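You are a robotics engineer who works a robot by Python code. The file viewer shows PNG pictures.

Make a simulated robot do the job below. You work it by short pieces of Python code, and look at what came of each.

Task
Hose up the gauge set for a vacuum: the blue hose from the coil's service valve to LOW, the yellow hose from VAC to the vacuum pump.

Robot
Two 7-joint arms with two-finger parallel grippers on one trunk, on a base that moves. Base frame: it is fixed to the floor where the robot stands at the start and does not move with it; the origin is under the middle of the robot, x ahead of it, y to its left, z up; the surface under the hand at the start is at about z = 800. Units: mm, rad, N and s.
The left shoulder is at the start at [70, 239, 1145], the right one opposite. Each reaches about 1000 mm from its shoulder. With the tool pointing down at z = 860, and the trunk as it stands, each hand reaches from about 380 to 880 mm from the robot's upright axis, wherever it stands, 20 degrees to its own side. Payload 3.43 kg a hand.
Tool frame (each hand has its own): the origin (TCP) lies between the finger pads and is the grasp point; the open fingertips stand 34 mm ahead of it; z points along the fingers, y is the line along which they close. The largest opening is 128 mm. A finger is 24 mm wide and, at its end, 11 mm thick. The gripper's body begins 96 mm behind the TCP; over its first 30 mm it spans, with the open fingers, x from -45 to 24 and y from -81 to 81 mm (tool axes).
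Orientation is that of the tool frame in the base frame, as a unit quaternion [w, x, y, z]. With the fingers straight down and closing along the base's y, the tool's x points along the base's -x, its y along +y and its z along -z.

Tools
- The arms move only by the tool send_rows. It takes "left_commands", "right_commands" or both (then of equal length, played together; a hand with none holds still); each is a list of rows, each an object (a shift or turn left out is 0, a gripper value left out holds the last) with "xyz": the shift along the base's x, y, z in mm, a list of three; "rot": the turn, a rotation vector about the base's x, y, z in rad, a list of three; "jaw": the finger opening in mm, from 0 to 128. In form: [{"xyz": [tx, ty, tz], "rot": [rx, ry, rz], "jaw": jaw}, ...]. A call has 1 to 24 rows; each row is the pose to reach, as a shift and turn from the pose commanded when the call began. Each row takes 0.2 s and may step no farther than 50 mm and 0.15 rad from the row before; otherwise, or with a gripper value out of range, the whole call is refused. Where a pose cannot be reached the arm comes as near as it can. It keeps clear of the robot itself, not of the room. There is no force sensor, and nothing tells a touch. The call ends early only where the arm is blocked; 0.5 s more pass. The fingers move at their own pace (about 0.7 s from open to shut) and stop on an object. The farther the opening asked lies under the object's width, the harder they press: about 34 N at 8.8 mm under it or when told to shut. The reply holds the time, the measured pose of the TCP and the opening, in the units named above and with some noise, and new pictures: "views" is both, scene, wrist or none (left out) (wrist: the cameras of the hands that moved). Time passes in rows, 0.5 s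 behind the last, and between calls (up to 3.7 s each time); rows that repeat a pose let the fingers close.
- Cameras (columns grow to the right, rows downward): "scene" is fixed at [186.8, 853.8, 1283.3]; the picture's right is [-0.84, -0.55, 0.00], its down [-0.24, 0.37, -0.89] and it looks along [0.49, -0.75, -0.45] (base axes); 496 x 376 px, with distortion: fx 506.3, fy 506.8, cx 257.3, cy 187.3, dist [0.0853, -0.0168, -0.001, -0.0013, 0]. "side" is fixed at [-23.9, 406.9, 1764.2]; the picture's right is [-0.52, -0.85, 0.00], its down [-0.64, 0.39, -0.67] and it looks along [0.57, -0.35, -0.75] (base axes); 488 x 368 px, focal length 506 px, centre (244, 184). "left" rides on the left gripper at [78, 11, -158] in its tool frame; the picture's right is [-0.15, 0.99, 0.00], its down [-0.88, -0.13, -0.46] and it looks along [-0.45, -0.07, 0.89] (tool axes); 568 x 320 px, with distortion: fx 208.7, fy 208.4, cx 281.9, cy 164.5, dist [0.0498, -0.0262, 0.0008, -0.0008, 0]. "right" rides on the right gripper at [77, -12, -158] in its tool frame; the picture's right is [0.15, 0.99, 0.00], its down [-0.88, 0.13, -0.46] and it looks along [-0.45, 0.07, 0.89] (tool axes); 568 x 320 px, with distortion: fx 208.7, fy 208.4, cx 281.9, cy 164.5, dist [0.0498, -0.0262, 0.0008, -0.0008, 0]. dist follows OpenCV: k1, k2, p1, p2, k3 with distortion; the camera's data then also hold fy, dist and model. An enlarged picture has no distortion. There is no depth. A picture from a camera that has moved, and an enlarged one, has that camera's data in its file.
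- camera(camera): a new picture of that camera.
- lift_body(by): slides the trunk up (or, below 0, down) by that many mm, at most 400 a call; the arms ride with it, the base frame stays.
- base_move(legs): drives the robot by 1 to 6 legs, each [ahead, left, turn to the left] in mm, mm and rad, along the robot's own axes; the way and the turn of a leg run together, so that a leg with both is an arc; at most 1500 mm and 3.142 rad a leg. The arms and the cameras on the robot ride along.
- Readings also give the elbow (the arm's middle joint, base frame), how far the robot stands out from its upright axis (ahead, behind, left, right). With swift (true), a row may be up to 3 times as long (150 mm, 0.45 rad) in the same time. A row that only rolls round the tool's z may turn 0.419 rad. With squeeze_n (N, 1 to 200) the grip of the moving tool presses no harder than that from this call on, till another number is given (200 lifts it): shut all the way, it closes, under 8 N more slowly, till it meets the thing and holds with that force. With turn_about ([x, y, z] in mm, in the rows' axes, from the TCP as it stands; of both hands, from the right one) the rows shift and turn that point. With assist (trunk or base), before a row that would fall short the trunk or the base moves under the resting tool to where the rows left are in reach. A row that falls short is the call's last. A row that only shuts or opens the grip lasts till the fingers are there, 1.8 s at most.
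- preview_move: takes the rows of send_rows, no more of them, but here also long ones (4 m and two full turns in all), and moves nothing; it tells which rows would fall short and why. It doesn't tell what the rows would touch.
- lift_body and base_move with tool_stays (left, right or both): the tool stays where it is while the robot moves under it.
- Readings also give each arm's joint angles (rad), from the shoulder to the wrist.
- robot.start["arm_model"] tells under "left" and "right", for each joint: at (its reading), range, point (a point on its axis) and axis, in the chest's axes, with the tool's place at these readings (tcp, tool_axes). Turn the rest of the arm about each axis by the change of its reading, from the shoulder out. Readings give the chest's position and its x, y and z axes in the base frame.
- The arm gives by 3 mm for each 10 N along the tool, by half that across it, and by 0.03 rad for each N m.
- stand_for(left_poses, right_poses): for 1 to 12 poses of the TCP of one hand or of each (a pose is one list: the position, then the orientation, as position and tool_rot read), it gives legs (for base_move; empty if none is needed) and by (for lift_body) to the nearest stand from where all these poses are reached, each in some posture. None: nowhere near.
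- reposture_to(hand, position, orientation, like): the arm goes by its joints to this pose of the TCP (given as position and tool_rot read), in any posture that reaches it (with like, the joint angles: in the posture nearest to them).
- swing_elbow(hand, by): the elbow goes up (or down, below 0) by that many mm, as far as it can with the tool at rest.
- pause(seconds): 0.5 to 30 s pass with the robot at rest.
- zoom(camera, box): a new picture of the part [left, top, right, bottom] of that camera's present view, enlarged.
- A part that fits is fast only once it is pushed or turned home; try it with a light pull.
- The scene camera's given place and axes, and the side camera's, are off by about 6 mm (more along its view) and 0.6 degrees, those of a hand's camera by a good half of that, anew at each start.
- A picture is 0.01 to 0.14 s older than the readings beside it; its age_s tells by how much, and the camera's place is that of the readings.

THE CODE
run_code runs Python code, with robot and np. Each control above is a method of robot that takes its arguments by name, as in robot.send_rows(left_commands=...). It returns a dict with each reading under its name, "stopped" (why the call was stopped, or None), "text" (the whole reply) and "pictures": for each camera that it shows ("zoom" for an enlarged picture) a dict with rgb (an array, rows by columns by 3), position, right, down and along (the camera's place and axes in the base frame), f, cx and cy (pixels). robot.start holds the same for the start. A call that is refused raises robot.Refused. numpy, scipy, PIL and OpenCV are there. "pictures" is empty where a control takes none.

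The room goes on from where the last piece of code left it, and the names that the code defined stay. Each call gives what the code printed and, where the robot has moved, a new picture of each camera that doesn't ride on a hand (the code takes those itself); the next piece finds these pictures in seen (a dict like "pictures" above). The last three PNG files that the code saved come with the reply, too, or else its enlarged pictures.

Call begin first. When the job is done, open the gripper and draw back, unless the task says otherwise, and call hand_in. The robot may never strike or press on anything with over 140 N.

Request:
begin()

```text
The code runs in /workdir/runs/start0.
clock: 0.0
left_position: [375.0, 233.9, 1232.4]
left_tool_rot: [0.0, 0.001, 1.0, -0.001]
left_finger_gap: 127.7
left_joint angles: [2.063, 0.808, -1.127, 2.105, -0.803, 2.007, -1.587]
left_elbow: [343.2, 528.0, 1304.5]
right_position: [501.0, -146.1, 1167.9]
right_tool_rot: [-0.001, 0.001, 1.0, 0.0]
right_finger_gap: 127.9
right_joint angles: [1.983, 0.6, -1.381, 1.881, -1.103, 1.85, -1.759]
right_elbow: [405.9, -451.5, 1298.3]
trunk travel left (down, up): [-625.0, 315.0]
robot x, y, heading: [-1.6, 0.5, -0.002]
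stands out: [547.0, 299.0, 610.0, 528.0]
chest position: [3.7, -0.1, 1145.2]
chest axes: [[1.0, 0.0, -0.0037], [0.0, 1.0, -0.0004], [0.0037, 0.0004, 1.0]]
at 0 s; pictures: scene, side
```

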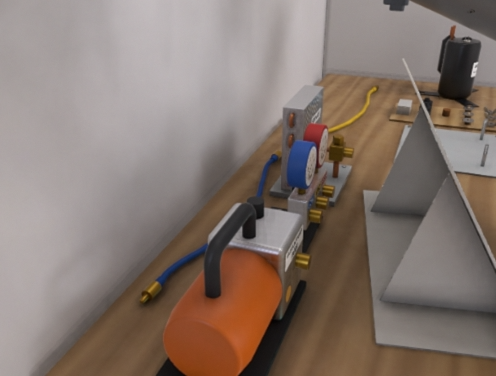

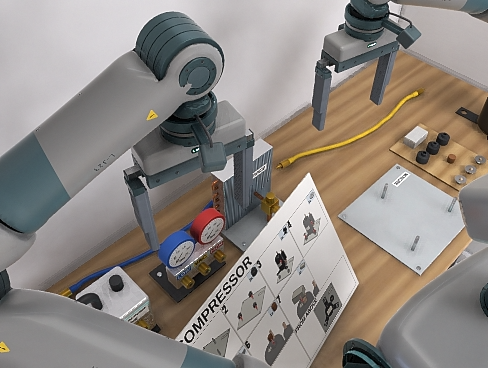

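```python
import numpy as np, cv2
from PIL import Image
print(robot.start.keys())
print(robot.start['arm_model'])
def save(p,name,scale=1):
    im=Image.fromarray(p['rgb'])
    if scale!=1: im=im.resize((int(im.width*scale),int(im.height*scale)),Image.LANCZOS)
    im.save(name)
for c in ['left','right']:
    r=robot.camera(camera=c)
    p=r['pictures'][c]
    print({k:v for k,v in p.items() if k!='rgb'})
    save(p,c+'.png',2)
print(r['text'])
save(robot.start['pictures']['side'],'side.png',2.5)
```

```text
dict_keys(['stopped', 'text', 'clock', 'left_position', 'left_tool_rot', 'left_finger_gap', 'left_joint angles', 'left_elbow', 'right_position', 'right_tool_rot', 'right_finger_gap', 'right_joint angles', 'right_elbow', 'trunk travel left (down, up)', 'robot x, y, heading', 'stands out', 'chest position', 'chest axes', 'pictures', 'arm_model'])
{'left': {'at': [2.06246, 0.80861, -1.12801, 2.10487, -0.80338, 2.00783, -1.58668], 'range': [[-1.15192, 2.96706], [-0.40143, 2.56563], [-2.56563, 2.56563], [0.03491, 2.51327], [-2.86234, 2.86234], [-2.00713, 2.00713], [-3.00197, 3.00197]], 'point': [[65.8, 162.9, 0.7], [65.8, 239.0, 0.7], [143.9, 332.0, 42.9], [338.2, 528.5, 163.9], [362.5, 440.9, 230.2], [364.9, 233.7, 327.4], [365.2, 233.6, 272.4]], 'axis': [[0.0, -1.0, -0.0004], [-0.4753, -0.0003, 0.8798], [-0.6075, -0.7232, -0.3285], [0.7022, -0.2957, -0.6477], [-0.0103, 0.9054, -0.4245], [0.9999, 0.014, 0.0056], [-0.0056, 0.0012, 1.0]], 'slides': [False, False, False, False, False, False, False], 'tcp': [366.2, 233.4, 91.4], 'tool_axes': [[-1.0, 0.0018, -0.0056], [0.0018, 1.0, -0.0012], [0.0056, -0.0012, -1.0]]}, 'right': {'at': [1.98339, 0.60004, -1.37986, 1.88077, -1.1027, 1.85005, -1.75964], 'range': [[-1.15192, 2.96706], [-0.40143, 2.56563], [-2.56563, 2.56563], [0.03491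, 2.51327], [-2.86234, 2.86234], [-2.00713, 2.00713], [-3.00197, 3.00197]], 'point': [[65.8, -163.7, 0.5], [65.8, -239.9, 0.5], [162.8, -312.4, 43.4], [403.2, -455.3, 156.4], [450.3, -363.2, 200.6], [491.4, -147.1, 264.1], [491.8, -147.1, 209.1]], 'axis': [[0.0, -1.0, -0.0004], [0.4043, 0.0003, -0.9146], [0.7549, -0.5647, 0.3335], [-0.495, -0.157, 0.8546], [0.1795, 0.9439, 0.2773], [-0.982, 0.1886, -0.0063], [0.0065, 0.0006, -1.0]], 'slides': [False, False, False, False, False, False, False], 'tcp': [492.9, -147.0, 28.1], 'tool_axes': [[-1.0, 0.0009, -0.0065], [0.0009, 1.0, 0.0006], [0.0065, 0.0006, -1.0]]}}
{'position': array([ 297.6,  246.1, 1392.4]), 'right': array([ 0.1486,  0.9889, -0.0031]), 'down': array([ 0.8812, -0.1309,  0.4544]), 'along': array([ 0.449 , -0.0703, -0.8908]), 'f': 208.7, 'cx': 281.9, 'cy': 164.5, 'fy': 208.4, 'dist': array([ 0.0498, -0.0262,  0.0008, -0.0008,  0.    ]), 'model': 'radial', 'age_s': 0.038}
{'position': array([ 423.7, -158.2, 1327.5]), 'right': array([-1.461e-01,  9.893e-01,  4.000e-04]), 'down': array([0.8811, 0.1299, 0.4546]), 'along': array([ 0.4498,  0.0668, -0.8907]), 'f': 208.7, 'cx': 281.9, 'cy': 164.5, 'fy': 208.4, 'dist': array([ 0.0498, -0.0262,  0.0008, -0.0008,  0.    ]), 'model': 'radial', 'age_s': 0.039}
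taken
at 0 s; pictures: left.png, right.png, side.png
```

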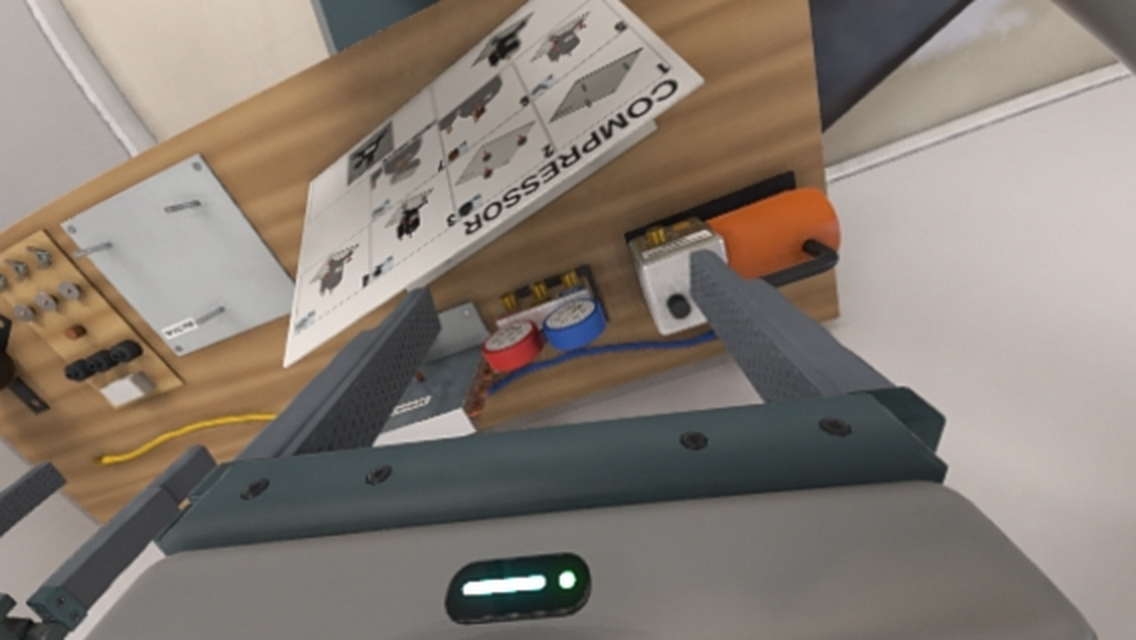

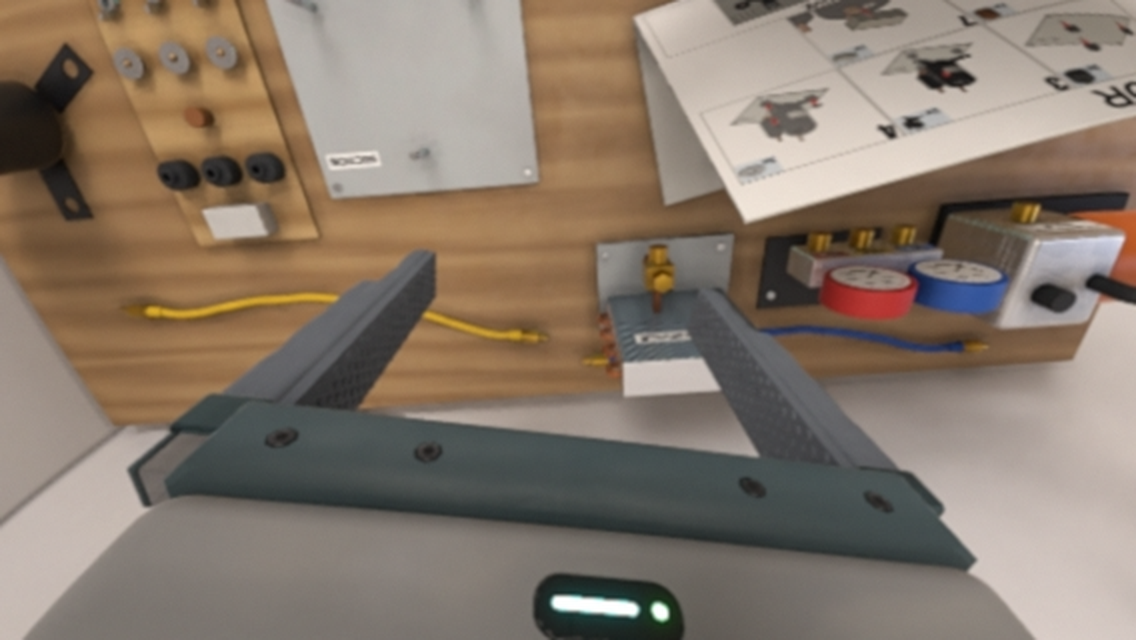

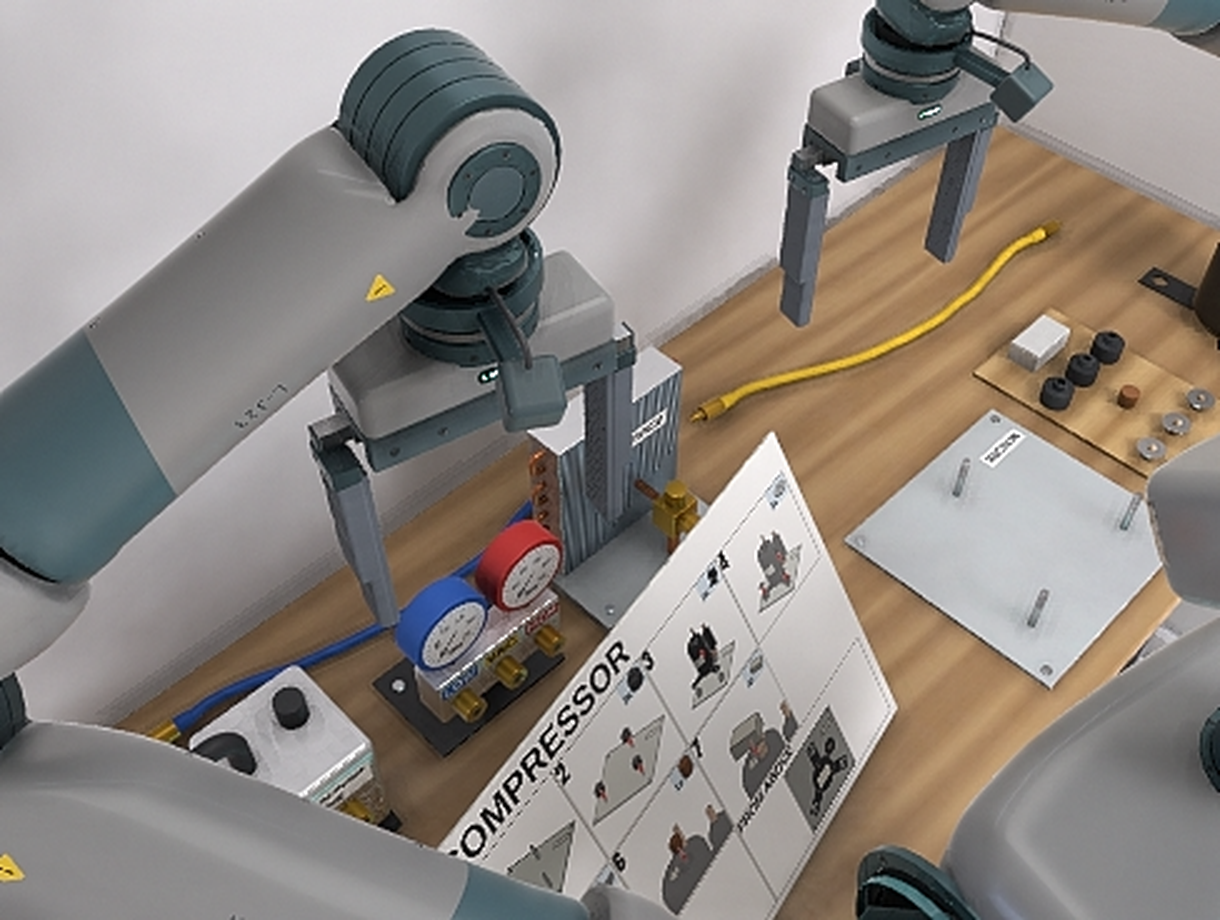

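```python
def zoom(cam,box,name=None):
    r=robot.zoom(camera=cam,box=box)
    p=r['pictures']['zoom']
    if name: save(p,name)
    return p
z1=zoom('scene',[270,110,370,230],'z1.png')
print({k:(v if k!='rgb' else v.shape) for k,v in z1.items()})
z2=zoom('side',[150,180,290,300],'z2.png')
z3=zoom('scene',[120,180,340,345],'z3.png')
```

```text
{'position': array([ 186.8,  853.8, 1283.3]), 'right': array([-0.8369, -0.5473,  0.    ]), 'down': array([-0.245 ,  0.3746, -0.8942]), 'along': array([ 0.4894, -0.7484, -0.4476]), 'f': 1586.9, 'cx': 52.0, 'cy': 241.5, 'age_s': 0.025, 'rgb': (375, 496, 3)}
at 0 s; pictures: z1.png, z2.png, z3.png
```

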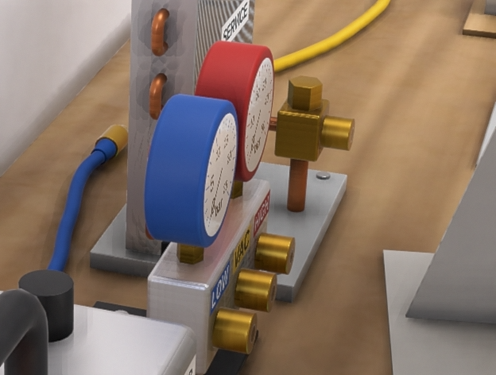

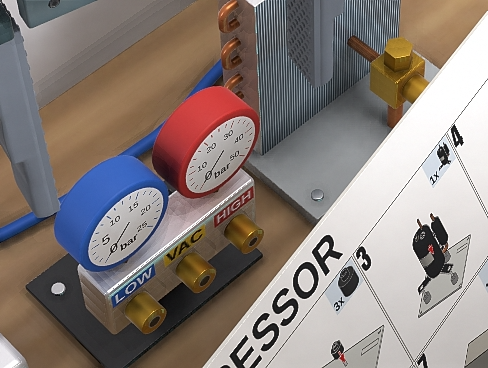

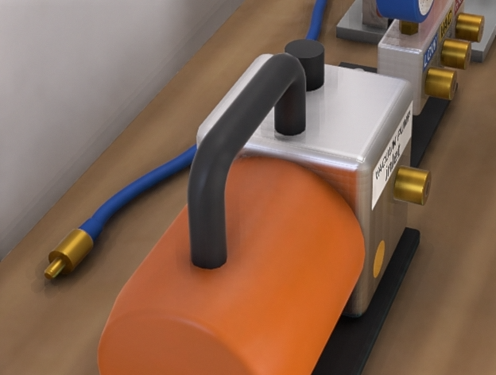

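```python
from scipy.spatial.transform import Rotation as Rot
np.set_printoptions(precision=1,suppress=True,linewidth=150)
def ray(p,u,v):
    f=p['f']; fy=p.get('fy',f)
    if p.get('dist') is not None:
        K=np.array([[f,0,p['cx']],[0,fy,p['cy']],[0,0,1]])
        x,y=cv2.undistortPointsIter(np.array([[[u,v]]],float),K,np.array(p['dist'],float),None,None,(3,100,1e-9))[0,0]
    else:
        x=(u-p['cx'])/f; y=(v-p['cy'])/fy
    d=np.array(p['along'])+x*np.array(p['right'])+y*np.array(p['down'])
    return np.array(p['position'],float), d/np.linalg.norm(d)
def proj(p,X):
    X=np.atleast_2d(np.array(X,float))-np.array(p['position'])
    c=np.stack([X@p['right'],X@p['down'],X@p['along']],1)
    f=p['f']; fy=p.get('fy',f)
    K=np.array([[f,0,p['cx']],[0,fy,p['cy']],[0,0,1]])
    d=np.array(p['dist'],float) if p.get('dist') is not None else np.zeros(5)
    return cv2.projectPoints(c,np.zeros(3),np.zeros(3),K,d)[0][:,0].squeeze()
def tri(*obs):
    A=np.zeros((3,3));b=np.zeros(3);rs=[]
    for p,u,v in obs:
        o,d=ray(p,u,v);M=np.eye(3)-np.outer(d,d);A+=M;b+=M@o;rs.append((o,M))
    X=np.linalg.solve(A,b)
    return X,np.array([np.linalg.norm(M@(X-o)) for o,M in rs])
def onz(p,u,v,z):
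    o,d=ray(p,u,v);return o+d*(z-o[2])/d[2]
S0=robot.start['pictures']['scene'];D0=robot.start['pictures']['side']
L0=robot.camera(camera='left')['pictures']['left'];R0=robot.camera(camera='right')['pictures']['right']
print('LOW',tri((z1,251,333),(z2,154,320)))
print('VAC',tri((z1,272,292),(z2,204,280)))
print('HIGH',tri((z1,290,256),(z2,253,239)))
print('valve cap',tri((z1,305,82),(z2,398,46)))
print('valve cap',tri((z1,305,82),(z2,398,46),(R0,661/2,283/2)))
print('svc',tri((z1,350,134),(R0,657/2,247/2)))
print('pump',tri((z3,428,187),(R0,1027/2,205/2),(L0,654/2,229/2)))
print('yellow tip',tri((D0,693/2.5,419/2.5),(R0,550/2,338/2)))
print('yellow tip2',tri((D0,1060/2.5,225/2.5),(R0,120/2,308/2)))
print('blue tip',tri((z3,48,274),(R0,988/2,347/2)))
print('blue tip2',onz(R0,584/2,362/2,808), onz(z1,113,138,808))
print('board corner TR',tri((D0,773/2.5,432/2.5),(R0,746/2,222/2),(L0,285/2,367/2),(S0,403,59)))
print('board corner BR',tri((D0,897/2.5,708/2.5),(R0,635/2,17/2),(L0,311/2,182/2)))
print('board base',onz(S0,363,191,803),onz(S0,376,344,803),onz(R0,665/2,205/2,803))
print('board corner TL',onz(L0,704/2,80/2,1050))
print('table corner',onz(R0,1075/2,358/2,800),onz(L0,838/2,319/2,800),onz(R0,120/2,425/2,800),onz(L0,808/2,0,800),onz(L0,440/2,0,800),onz(L0,0,232/2,800))
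```

```text
LOW (array([476.1, 226.6, 888.6]), array([2.9, 2.9]))
VAC (array([484.8, 185.2, 890.2]), array([3.1, 3.1]))
HIGH (array([495.6, 141.7, 889.7]), array([2.8, 2.8]))
valve cap (array([563.3, -17.3, 925. ]), array([3.4, 3.4]))
valve cap (array([567.9, -28.8, 915.8]), array([6.9, 6.4, 6.8]))
svc (array([537.8, -39.5, 888. ]), array([4.4, 4.4]))
pump (array([438.7, 332.7, 878.3]), array([3.9, 3.4, 3.5]))
yellow tip (array([ 698.1, -136.4,  820.6]), array([1.7, 1.7]))
yellow tip2 (array([ 718.7, -667.5,  843.8]), array([1.2, 1.2]))
blue tip (array([629.3, 465.8, 817.3]), array([5.9, 5.9]))
blue tip2 [735.2 -82.3 808. ] [ 764.6 -115.5  808. ]
board corner TR (array([ 464. ,  -36.3, 1074.7]), array([2.3, 5.5, 7.2, 8.9]))
board corner BR (array([329.6, -99.2, 807.6]), array([2.4, 0.8, 2.7]))
board base [518.2 -55.3 803. ] [333.4 347.1 803. ] [502.4 -21.6 803. ]
board corner TL [ 291.6  344.8 1050. ]
table corner [627.9 621.5 800. ] [641.2 621.8 800. ] [ 957.3 -779.4  800. ] [227.4 530.9 800. ] [166. 124. 800.] [ 323.6 -571.   800. ]
at 0 s; pictures: none, as the robot has not moved
```

```python
import time
np.set_printoptions(precision=3,suppress=True,linewidth=150)
for i in range(5):
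    r=robot.pause(seconds=0.5)
    print(r['left_position'],r['left_tool_rot'],r['right_position'],r['right_tool_rot'],r['robot x, y, heading'])
print(r['text'])
for i in range(3):
    r=robot.camera(camera='left');p=r['pictures']['left'];print(r.keys(),p['position'],p['along'],p['right'])
t=time.time()
p=zoom('left',[200,100,342,180],'z1.png');print({k:(v if k!='rgb' else v.shape) for k,v in p.items()},time.time()-t)
p=zoom('right',[290,90,460,200],'z2.png');print({k:(v if k!='rgb' else v.shape) for k,v in p.items()})
p=zoom('side',[310,0,430,135],'z3.png')
```

```text
[375.5, 233.8, 1232.5] [-0.001, 0.001, 1.0, -0.001] [501.5, -146.3, 1168.2] [-0.001, 0.001, 1.0, 0.0] [-1.6, 0.5, -0.002]
[375.5, 233.8, 1232.5] [-0.001, 0.001, 1.0, -0.001] [501.5, -146.3, 1168.1] [-0.001, 0.001, 1.0, 0.0] [-1.6, 0.5, -0.002]
[375.5, 233.8, 1232.5] [-0.001, 0.001, 1.0, -0.001] [501.4, -146.3, 1168.1] [-0.001, 0.001, 1.0, 0.0] [-1.6, 0.5, -0.002]
[375.5, 233.8, 1232.5] [-0.001, 0.001, 1.0, -0.001] [501.5, -146.3, 1168.1] [-0.001, 0.001, 1.0, 0.0] [-1.6, 0.5, -0.002]
[375.5, 233.8, 1232.5] [-0.001, 0.001, 1.0, -0.001] [501.5, -146.3, 1168.1] [-0.001, 0.001, 1.0, 0.0] [-1.6, 0.5, -0.002]
clock: 2.5
left_position: [375.5, 233.8, 1232.5]
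left_tool_rot: [-0.001, 0.001, 1.0, -0.001]
left_finger_gap: 127.7
left_joint angles: [2.061, 0.808, -1.127, 2.103, -0.803, 2.009, -1.588]
left_elbow: [343.2, 528.0, 1304.5]
right_position: [501.5, -146.3, 1168.1]
right_tool_rot: [-0.001, 0.001, 1.0, 0.0]
right_finger_gap: 127.9
right_joint angles: [1.983, 0.599, -1.381, 1.878, -1.103, 1.852, -1.761]
right_elbow: [405.9, -451.5, 1298.3]
trunk travel left (down, up): [-625.0, 315.0]
robot x, y, heading: [-1.6, 0.5, -0.002]
stands out: [548.0, 299.0, 610.0, 527.0]
chest position: [3.7, -0.1, 1145.2]
chest axes: [[1.0, 0.0, -0.0037], [0.0, 1.0, -0.0004], [0.0037, 0.0004, 1.0]]
dict_keys(['stopped', 'text', 'taken', 'pictures']) [ 297.9  245.  1391.4] [ 0.449 -0.07  -0.891] [ 0.148  0.989 -0.003]
dict_keys(['stopped', 'text', 'taken', 'pictures']) [ 297.9  245.  1391.4] [ 0.449 -0.07  -0.891] [ 0.148  0.989 -0.003]
dict_keys(['stopped', 'text', 'taken', 'pictures']) [ 297.9  245.  1391.4] [ 0.449 -0.07  -0.891] [ 0.148  0.989 -0.003]
{'position': array([ 297.9,  245. , 1391.4]), 'right': array([ 0.148,  0.989, -0.003]), 'down': array([ 0.881, -0.13 ,  0.454]), 'along': array([ 0.449, -0.07 , -0.891]), 'f': 834.2, 'cx': 326.7, 'cy': 257.2, 'age_s': 0.045, 'rgb': (319, 568, 3)} 0.5926752090454102
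{'position': array([ 425.3, -158.2, 1327.5]), 'right': array([-0.145,  0.989,  0.   ]), 'down': array([0.881, 0.129, 0.454]), 'along': array([ 0.45 ,  0.066, -0.891]), 'f': 607.3, 'cx': 18.1, 'cy': 215.9, 'age_s': 0.046, 'rgb': (319, 568, 3)}
at 3 s; pictures: scene, side, z1.png, z2.png, z3.png
```

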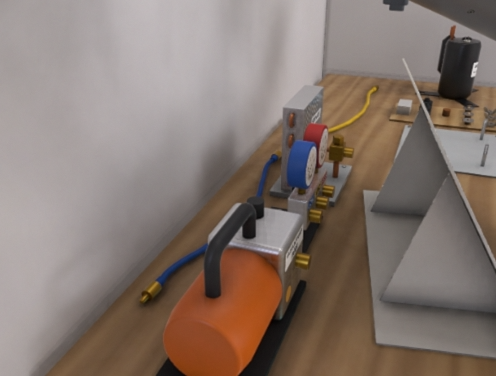

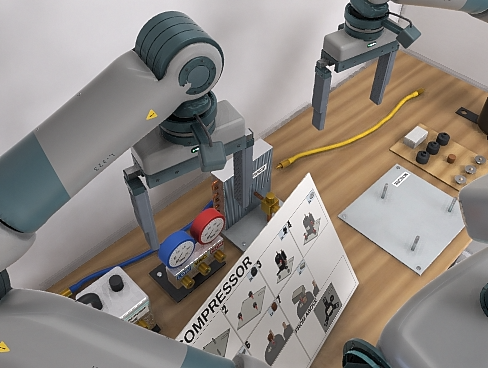

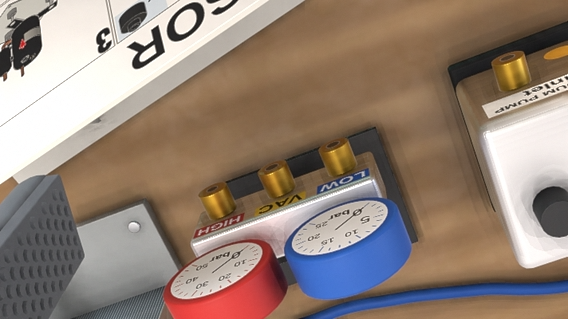

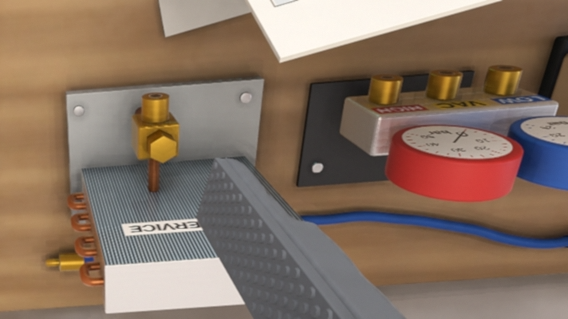

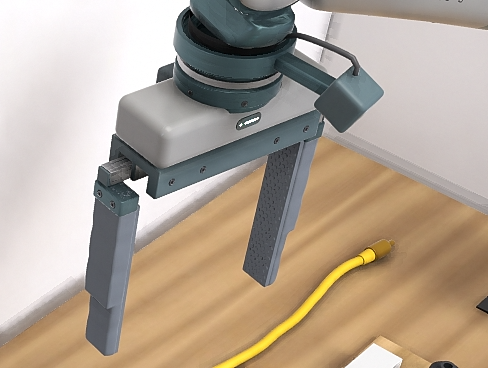

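```python
import pickle
def q2R(q): return Rot.from_quat([q[1],q[2],q[3],q[0]]).as_matrix()
def R2q(R):
    q=Rot.from_matrix(R).as_quat();return [float(q[3]),float(q[0]),float(q[1]),float(q[2])]
def rv(v): return Rot.from_rotvec(np.array(v,float)).as_matrix()
def Rz(a): return rv([0,0,np.radians(a)])
def Ry(a): return rv([0,np.radians(a),0])
def Rx(a): return rv([np.radians(a),0,0])
DOWN=np.diag([-1.,1,-1])
last=robot.pause(seconds=0.5)
def meas(h,r=None):
    r=r or last
    return np.array(r[h+'_position'],float),q2R(r[h+'_tool_rot'])
cmd={h:meas(h) for h in ('left','right')}
def sync(h=None):
    for k in ([h] if h else ['left','right']): cmd[k]=meas(k)
def mkrows(h,wps,step=35,astep=0.11):
    p0,R0=cmd[h];pp,RR=p0,R0;out=[]
    for p,R in wps:
        p=np.array(p,float)
        w=Rot.from_matrix(R@RR.T).as_rotvec()
        n=max(1,int(np.ceil(max(np.linalg.norm(p-pp)/step,np.linalg.norm(w)/astep))))
        for i in range(1,n+1):
            out.append((pp+(p-pp)*i/n, rv(w*i/n)@RR))
        pp,RR=p,R
    return out
def torows(h,poses,jaw=None):
    p0,R0=cmd[h];rows=[]
    for p,R in poses:
        d={'xyz':[float(x) for x in p-p0],'rot':[float(x) for x in Rot.from_matrix(R@R0.T).as_rotvec()]}
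        if jaw is not None: d['jaw']=float(jaw)
        rows.append(d)
    return rows
def path(h,wps,jaw=None,step=35,astep=0.11,quiet=False,**kw):
    global last
    poses=mkrows(h,wps,step,astep)
    while poses:
        ch,poses=poses[:22],poses[22:]
        last=robot.send_rows(**{h+'_commands':torows(h,ch,jaw)},views='none',**kw)
        cmd[h]=ch[-1]
        p,R=meas(h);e=p-cmd[h][0];ea=Rot.from_matrix(R@cmd[h][1].T).as_rotvec()
        if last['stopped'] or np.linalg.norm(e)>8 or np.linalg.norm(ea)>0.06:
            print('!!',last['stopped'],e,ea);print(last['text']);sync(h);return False
    if not quiet: print(h,'at',p,'err',e,ea,'gap',last[h+'_finger_gap'],'q',np.array(last[h+'_joint angles']))
    return True
def move(h,p,R=None,**kw):
    return path(h,[(p,cmd[h][1] if R is None else R)],**kw)
def preview(h,wps):
    r=robot.preview_move(**{h+'_commands':torows(h,[(np.array(p,float),R) for p,R in wps])})
    print(r['text'])
def grip(h,jaw,**kw):
    global last
    last=robot.send_rows(**{h+'_commands':[{'jaw':float(jaw)}]},views='none',**kw)
    print(h,'gap',last[h+'_finger_gap'],last['stopped'])
def wait(s=0.5):
    global last
    last=robot.pause(seconds=s)
def cam(c): return robot.camera(camera=c)['pictures'][c]
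views=[]
def survey(c,boxes):
    st=dict(cam=c,full=cam(c),tiles=[zoom(c,b) for b in boxes],read={k:v for k,v in last.items() if k!='pictures'})
    views.append(st);return st
WB=[[x,y,x+190,y+107] for y in (0,100) for x in (0,126,252,378)]
WB=[[x,y,x+190,y+107] for y in (0,100) for x in (2,189,376)]
t=time.time()
survey('left',WB);survey('right',WB)
print(time.time()-t)
move('right',[480,-200,1200],Rz(25)@DOWN);wait();survey('right',WB)
move('right',[440,-300,1180],Rz(55)@DOWN);wait();survey('right',WB)
save(views[-2]['full'],'a.png',2);save(views[-1]['full'],'b.png',2)
```

```text
5.586068630218506
right at [ 479.4 -200.  1201.1] err [-0.6  0.   1.1] [ 0.003  0.003 -0.001] gap 127.9 q [ 2.175  0.726 -1.538  1.909 -0.988  1.812 -2.313]
right at [ 437.8 -299.1 1181. ] err [-2.2  0.9  1. ] [0.004 0.    0.005] gap 127.9 q [ 2.11   0.983 -1.433  2.051 -1.005  1.923 -2.909]
at 8 s; pictures: scene, side, a.png, b.png
```

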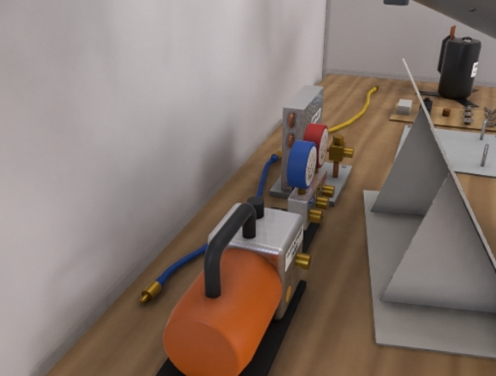

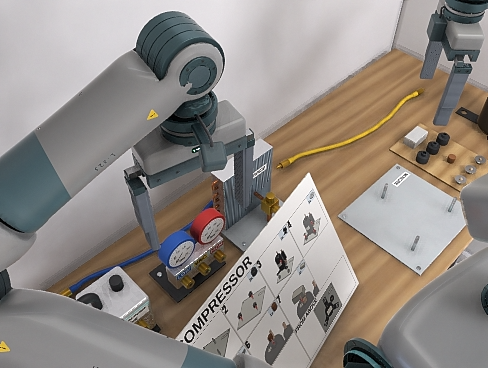

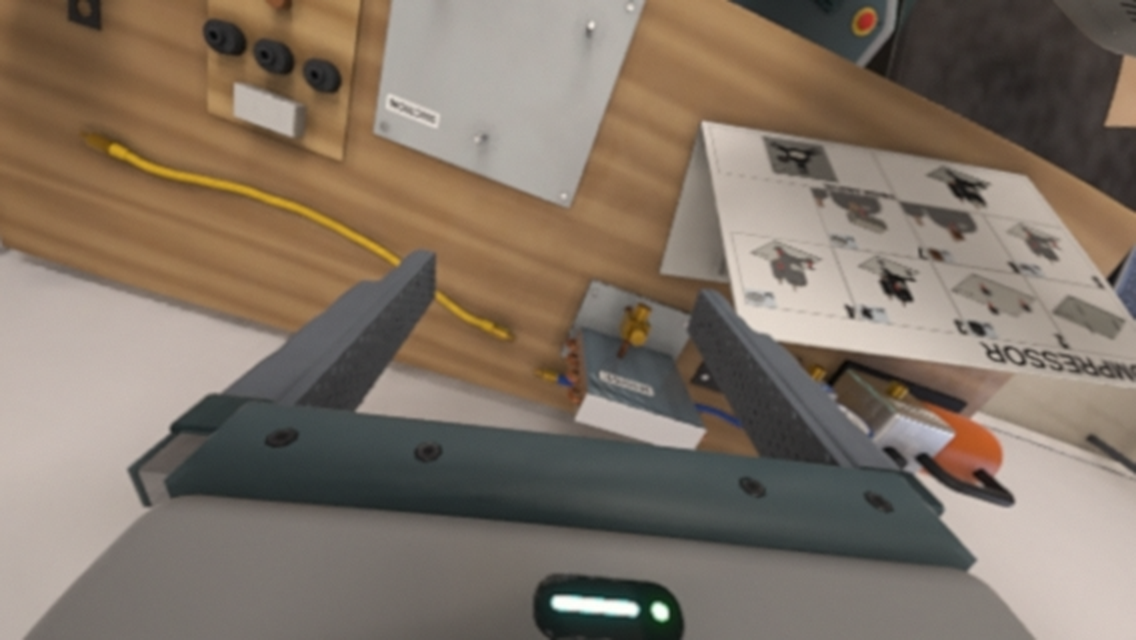

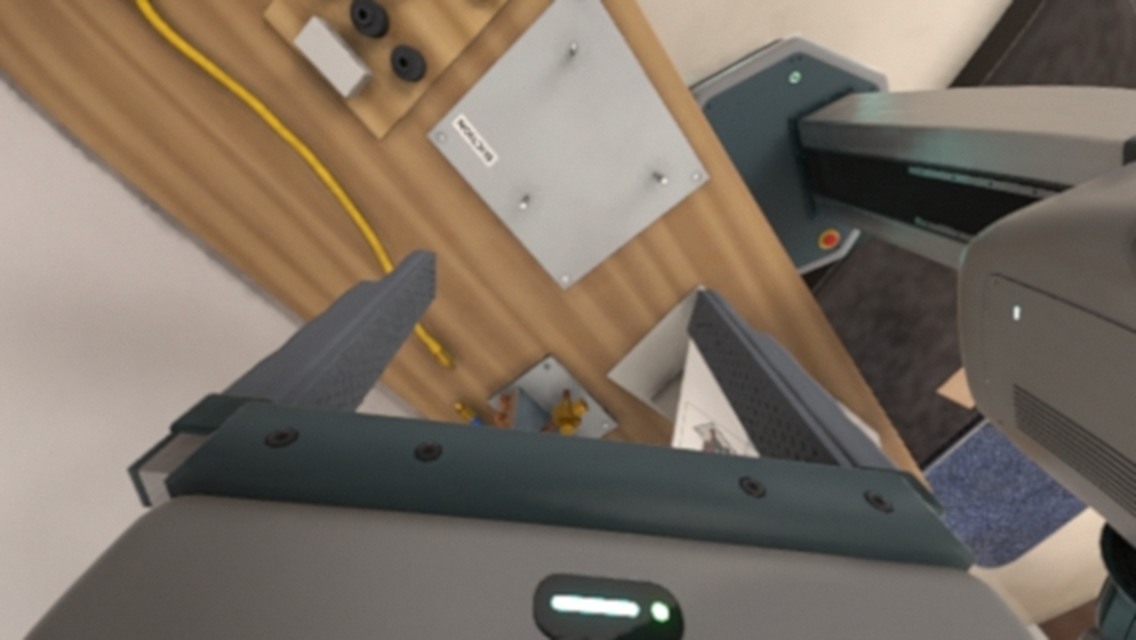

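```python
move('right',[520,-220,1180],Rz(0)@Ry(-15)@DOWN);wait();survey('right',WB)
move('right',[520,-100,1180],Rz(-30)@Rx(15)@DOWN);wait();survey('right',WB)
move('right',[480,-130,1180],Rz(-80)@DOWN);wait();survey('right',WB)
move('right',[480,-200,1180],Rz(-140)@DOWN);wait();survey('right',WB)
save(views[-3]['full'],'a.png',2);save(views[-2]['full'],'b.png',2);save(views[-1]['full'],'c.png',2)
```

```text
right at [ 517.7 -220.4 1182.6] err [-2.3 -0.4  2.6] [-0.    -0.007  0.002] gap 127.9 q [ 2.176  0.806 -1.564  2.03  -1.251  1.689 -1.899]
right at [ 517.3 -100.3 1180.8] err [-2.7 -0.3  0.8] [-0.001 -0.004 -0.004] gap 127.9 q [ 2.143  0.634 -1.571  1.922 -1.096  1.47  -1.288]
right at [ 479.3 -130.1 1181.2] err [-0.7 -0.1  1.2] [-0.002  0.004  0.002] gap 127.9 q [ 2.314  0.572 -1.77   1.909 -0.918  1.585 -0.469]
right at [ 479.3 -198.6 1180.5] err [-0.7  1.4  0.5] [ 0.001  0.004 -0.   ] gap 127.9 q [ 2.498  0.677 -2.032  1.944 -0.864  1.513  0.377]
at 19 s; pictures: scene, side, a.png, b.png, c.png
```

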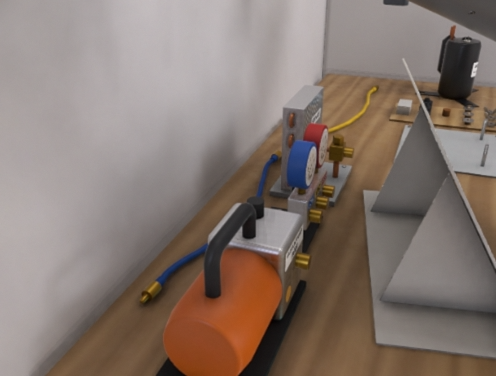

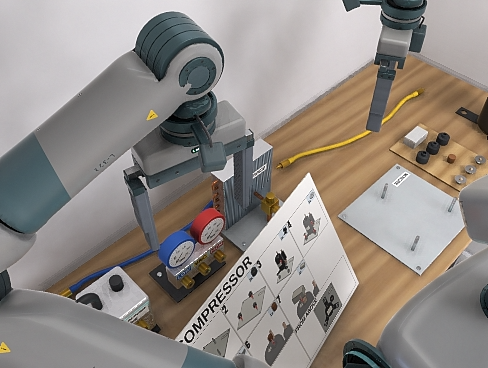

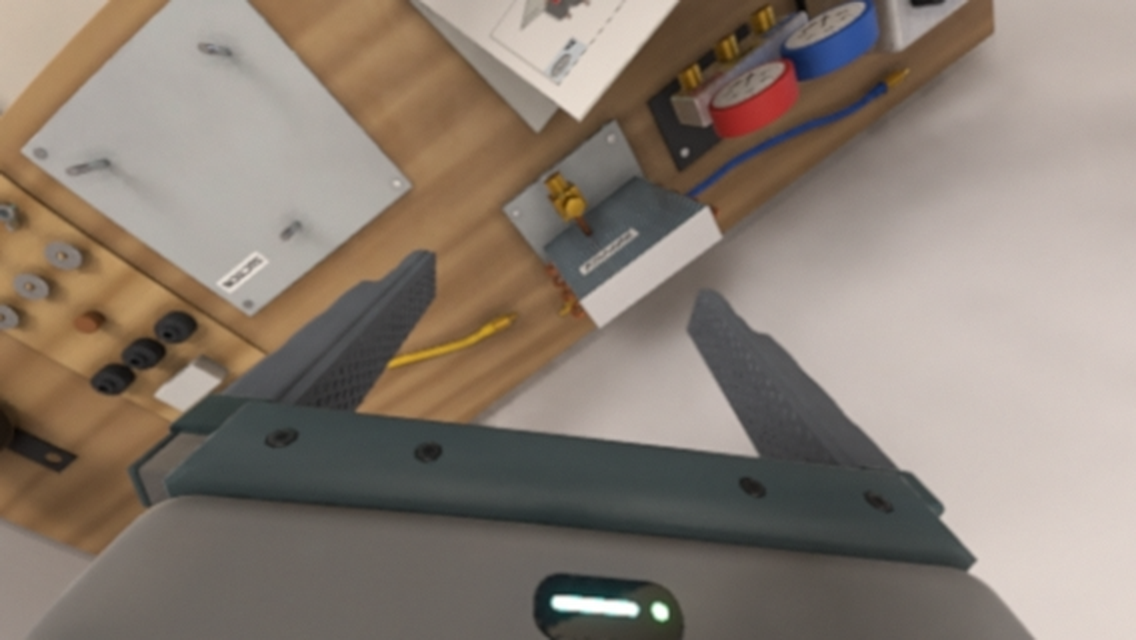

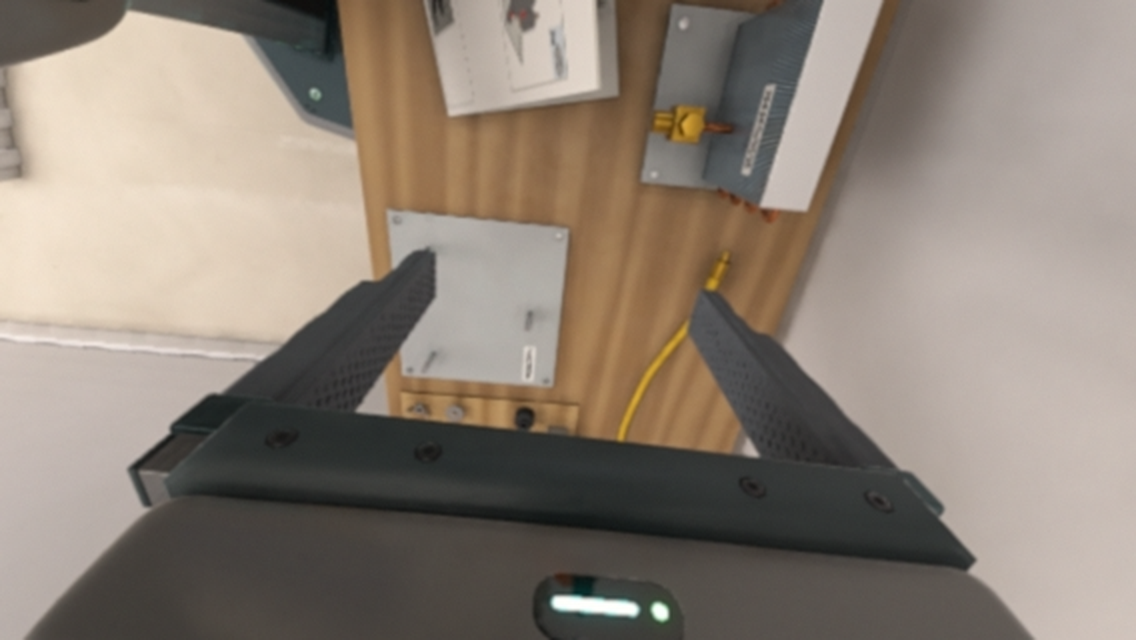

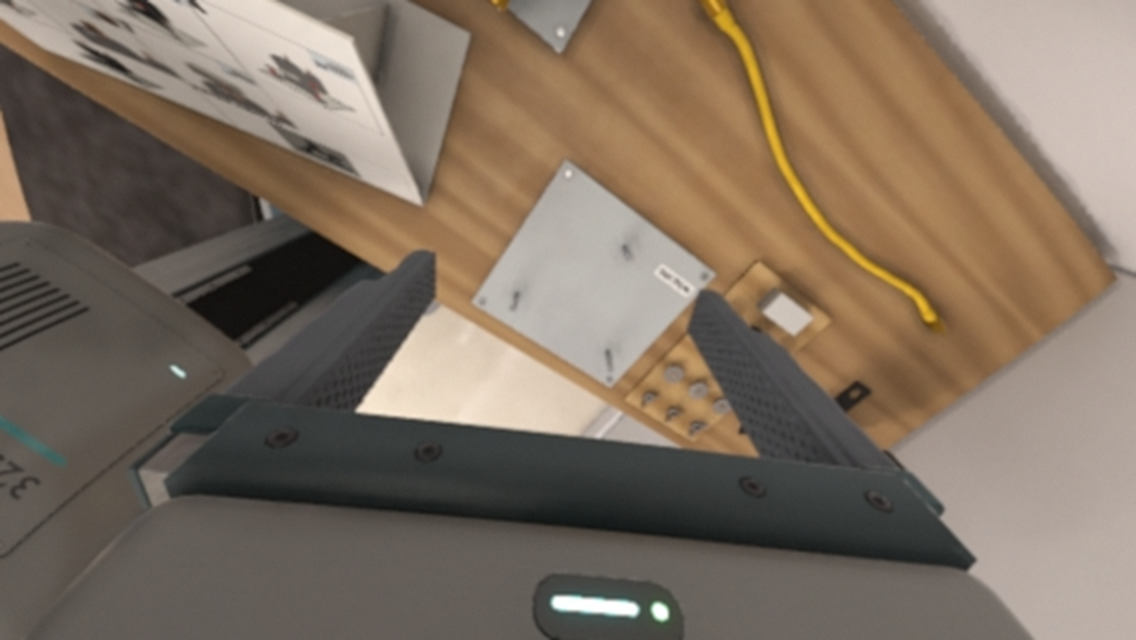

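```python
move('right',[480,-380,1200],Rz(-60)@DOWN);wait();survey('right',WB)
move('left',[450,230,1180],Rz(13)@DOWN);wait();survey('left',WB)
move('left',[470,80,1170],Rz(13)@Ry(-15)@DOWN);wait();survey('left',WB)
move('left',[460,120,1170],Rz(-30)@Rx(-15)@DOWN);wait();survey('left',WB)
save(views[-3]['full'],'a.png',2);save(views[-2]['full'],'b.png',2);save(views[-1]['full'],'c.png',2)
```

```text
right at [ 479.  -380.7 1201. ] err [-1.  -0.7  1. ] [-0.002  0.004  0.002] gap 127.9 q [ 2.386  1.042 -1.827  1.843 -1.052  1.899 -1.262]
left at [ 447.4  230.7 1180.7] err [-2.6  0.7  0.7] [ 0.002 -0.002 -0.001] gap 127.7 q [ 2.161  0.829 -1.511  2.039 -0.984  1.813 -1.621]
left at [ 469.1   77.4 1169.1] err [-0.9 -2.6 -0.9] [0.002 0.002 0.002] gap 127.7 q [ 2.19   0.464 -1.534  2.065 -1.189  1.653 -1.309]
left at [ 458.3  118.3 1171.9] err [-1.7 -1.7  1.9] [-0.002 -0.006 -0.002] gap 127.7 q [ 1.941  0.663 -1.314  1.944 -0.941  1.686 -2.234]
at 30 s; pictures: scene, side, a.png, b.png, c.png
```

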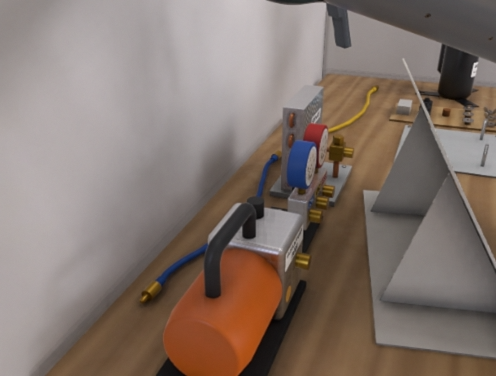

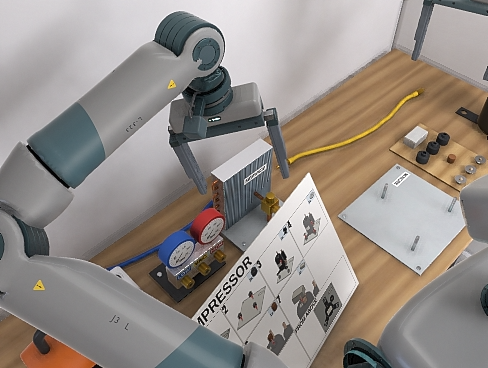

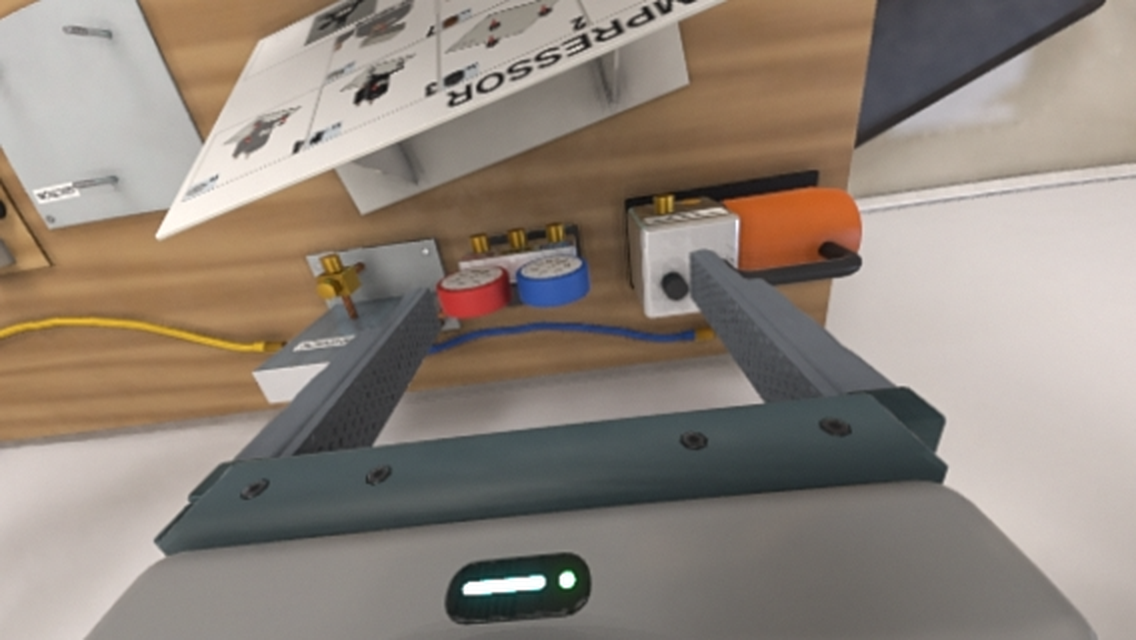

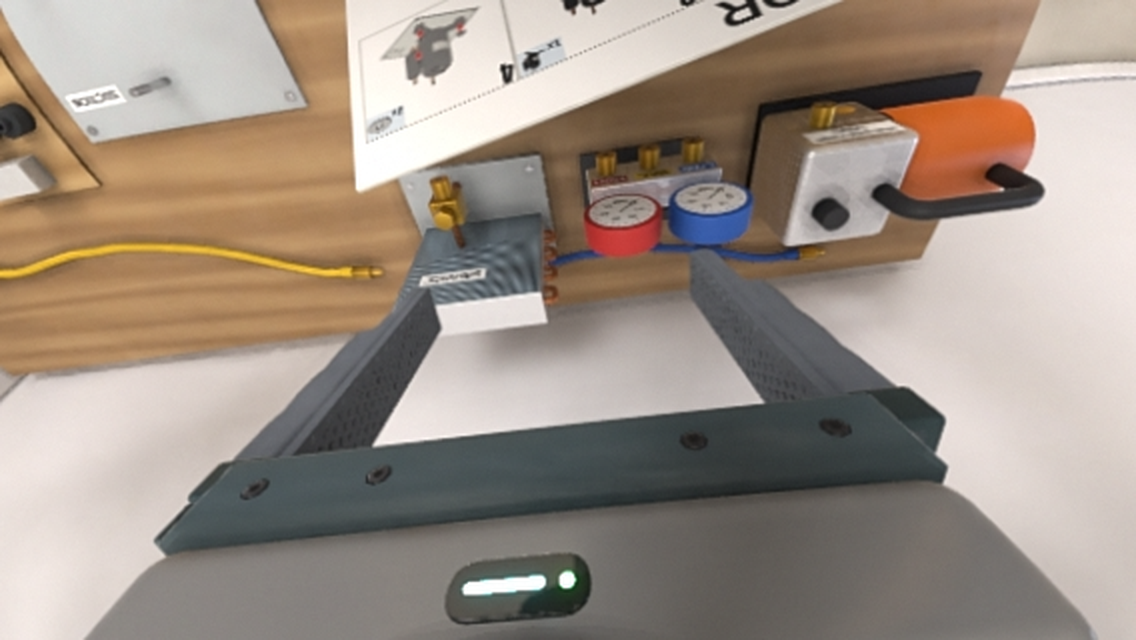

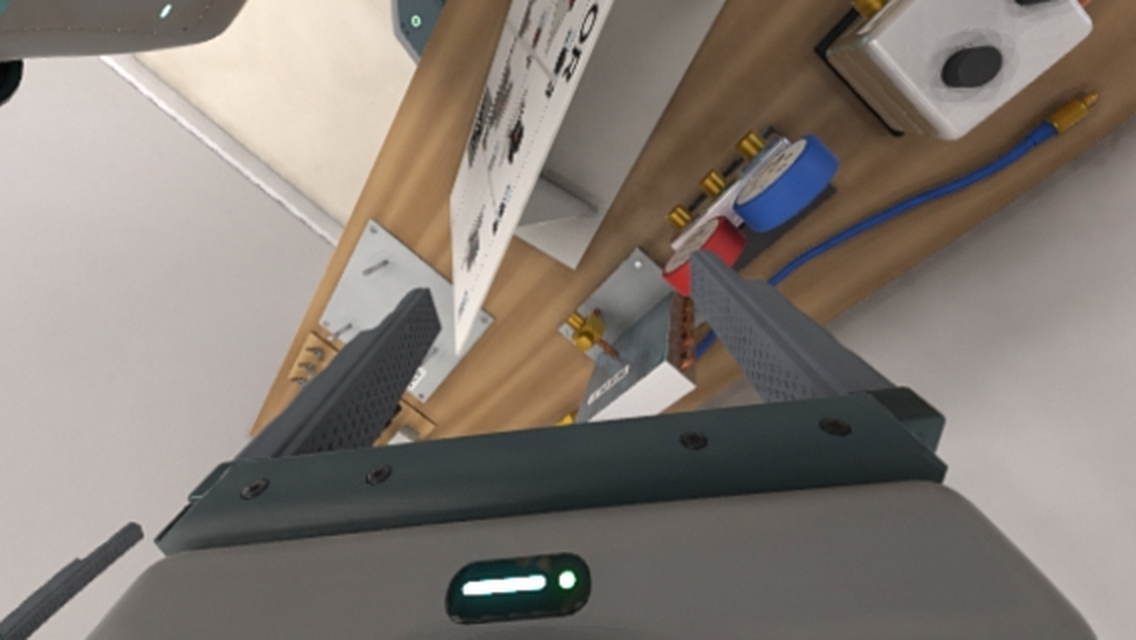

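```python
move('left',[480,100,1170],Rz(60)@DOWN);wait();survey('left',WB)
move('left',[500,150,1170],Rz(110)@DOWN);wait();survey('left',WB)
move('left',[520,250,1170],Rz(160)@DOWN);wait();survey('left',WB)
save(views[-3]['full'],'a.png',2);save(views[-2]['full'],'b.png',2);save(views[-1]['full'],'c.png',2)
move('left',[480,400,1170],Rz(60)@DOWN);wait();survey('left',WB)
move('left',[450,450,1170],Rz(10)@DOWN);wait();survey('left',WB)
survey('scene',[[x,y,x+165,y+125] for y in (50,160) for x in (200,330)]+[[120,200,285,325]])
survey('side',[[x,y,x+162,y+122] for y in (120,240) for x in (40,180,320)])
pickle.dump(views,open('views.pkl','wb'))
```

```text
left at [ 478.6  100.6 1170.4] err [-1.4  0.6  0.4] [ 0.003  0.002 -0.003] gap 127.7 q [ 2.238  0.518 -1.689  1.906 -0.958  1.597 -0.737]
left at [ 497.8  149.8 1171.1] err [-2.2 -0.2  1.1] [ 0.003  0.    -0.001] gap 127.7 q [ 2.356  0.592 -1.885  1.887 -0.922  1.538 -0.044]
left at [ 517.8  251.5 1170.7] err [-2.2  1.5  0.7] [-0.001  0.006 -0.003] gap 127.7 q [ 2.477  0.733 -2.107  1.85  -0.923  1.543  0.572]
left at [ 477.6  400.5 1169.5] err [-2.4  0.5 -0.5] [-0.003  0.001  0.004] gap 127.7 q [ 2.382  1.101 -1.887  1.885 -1.1    1.852 -1.295]
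left at [ 448.1  449.6 1171.3] err [-1.9 -0.4  1.3] [-0.002  0.002  0.002] gap 127.7 q [ 2.342  1.225 -1.768  1.895 -1.138  1.979 -2.227]
at 47 s; pictures: scene, side, a.png, b.png, c.png
```

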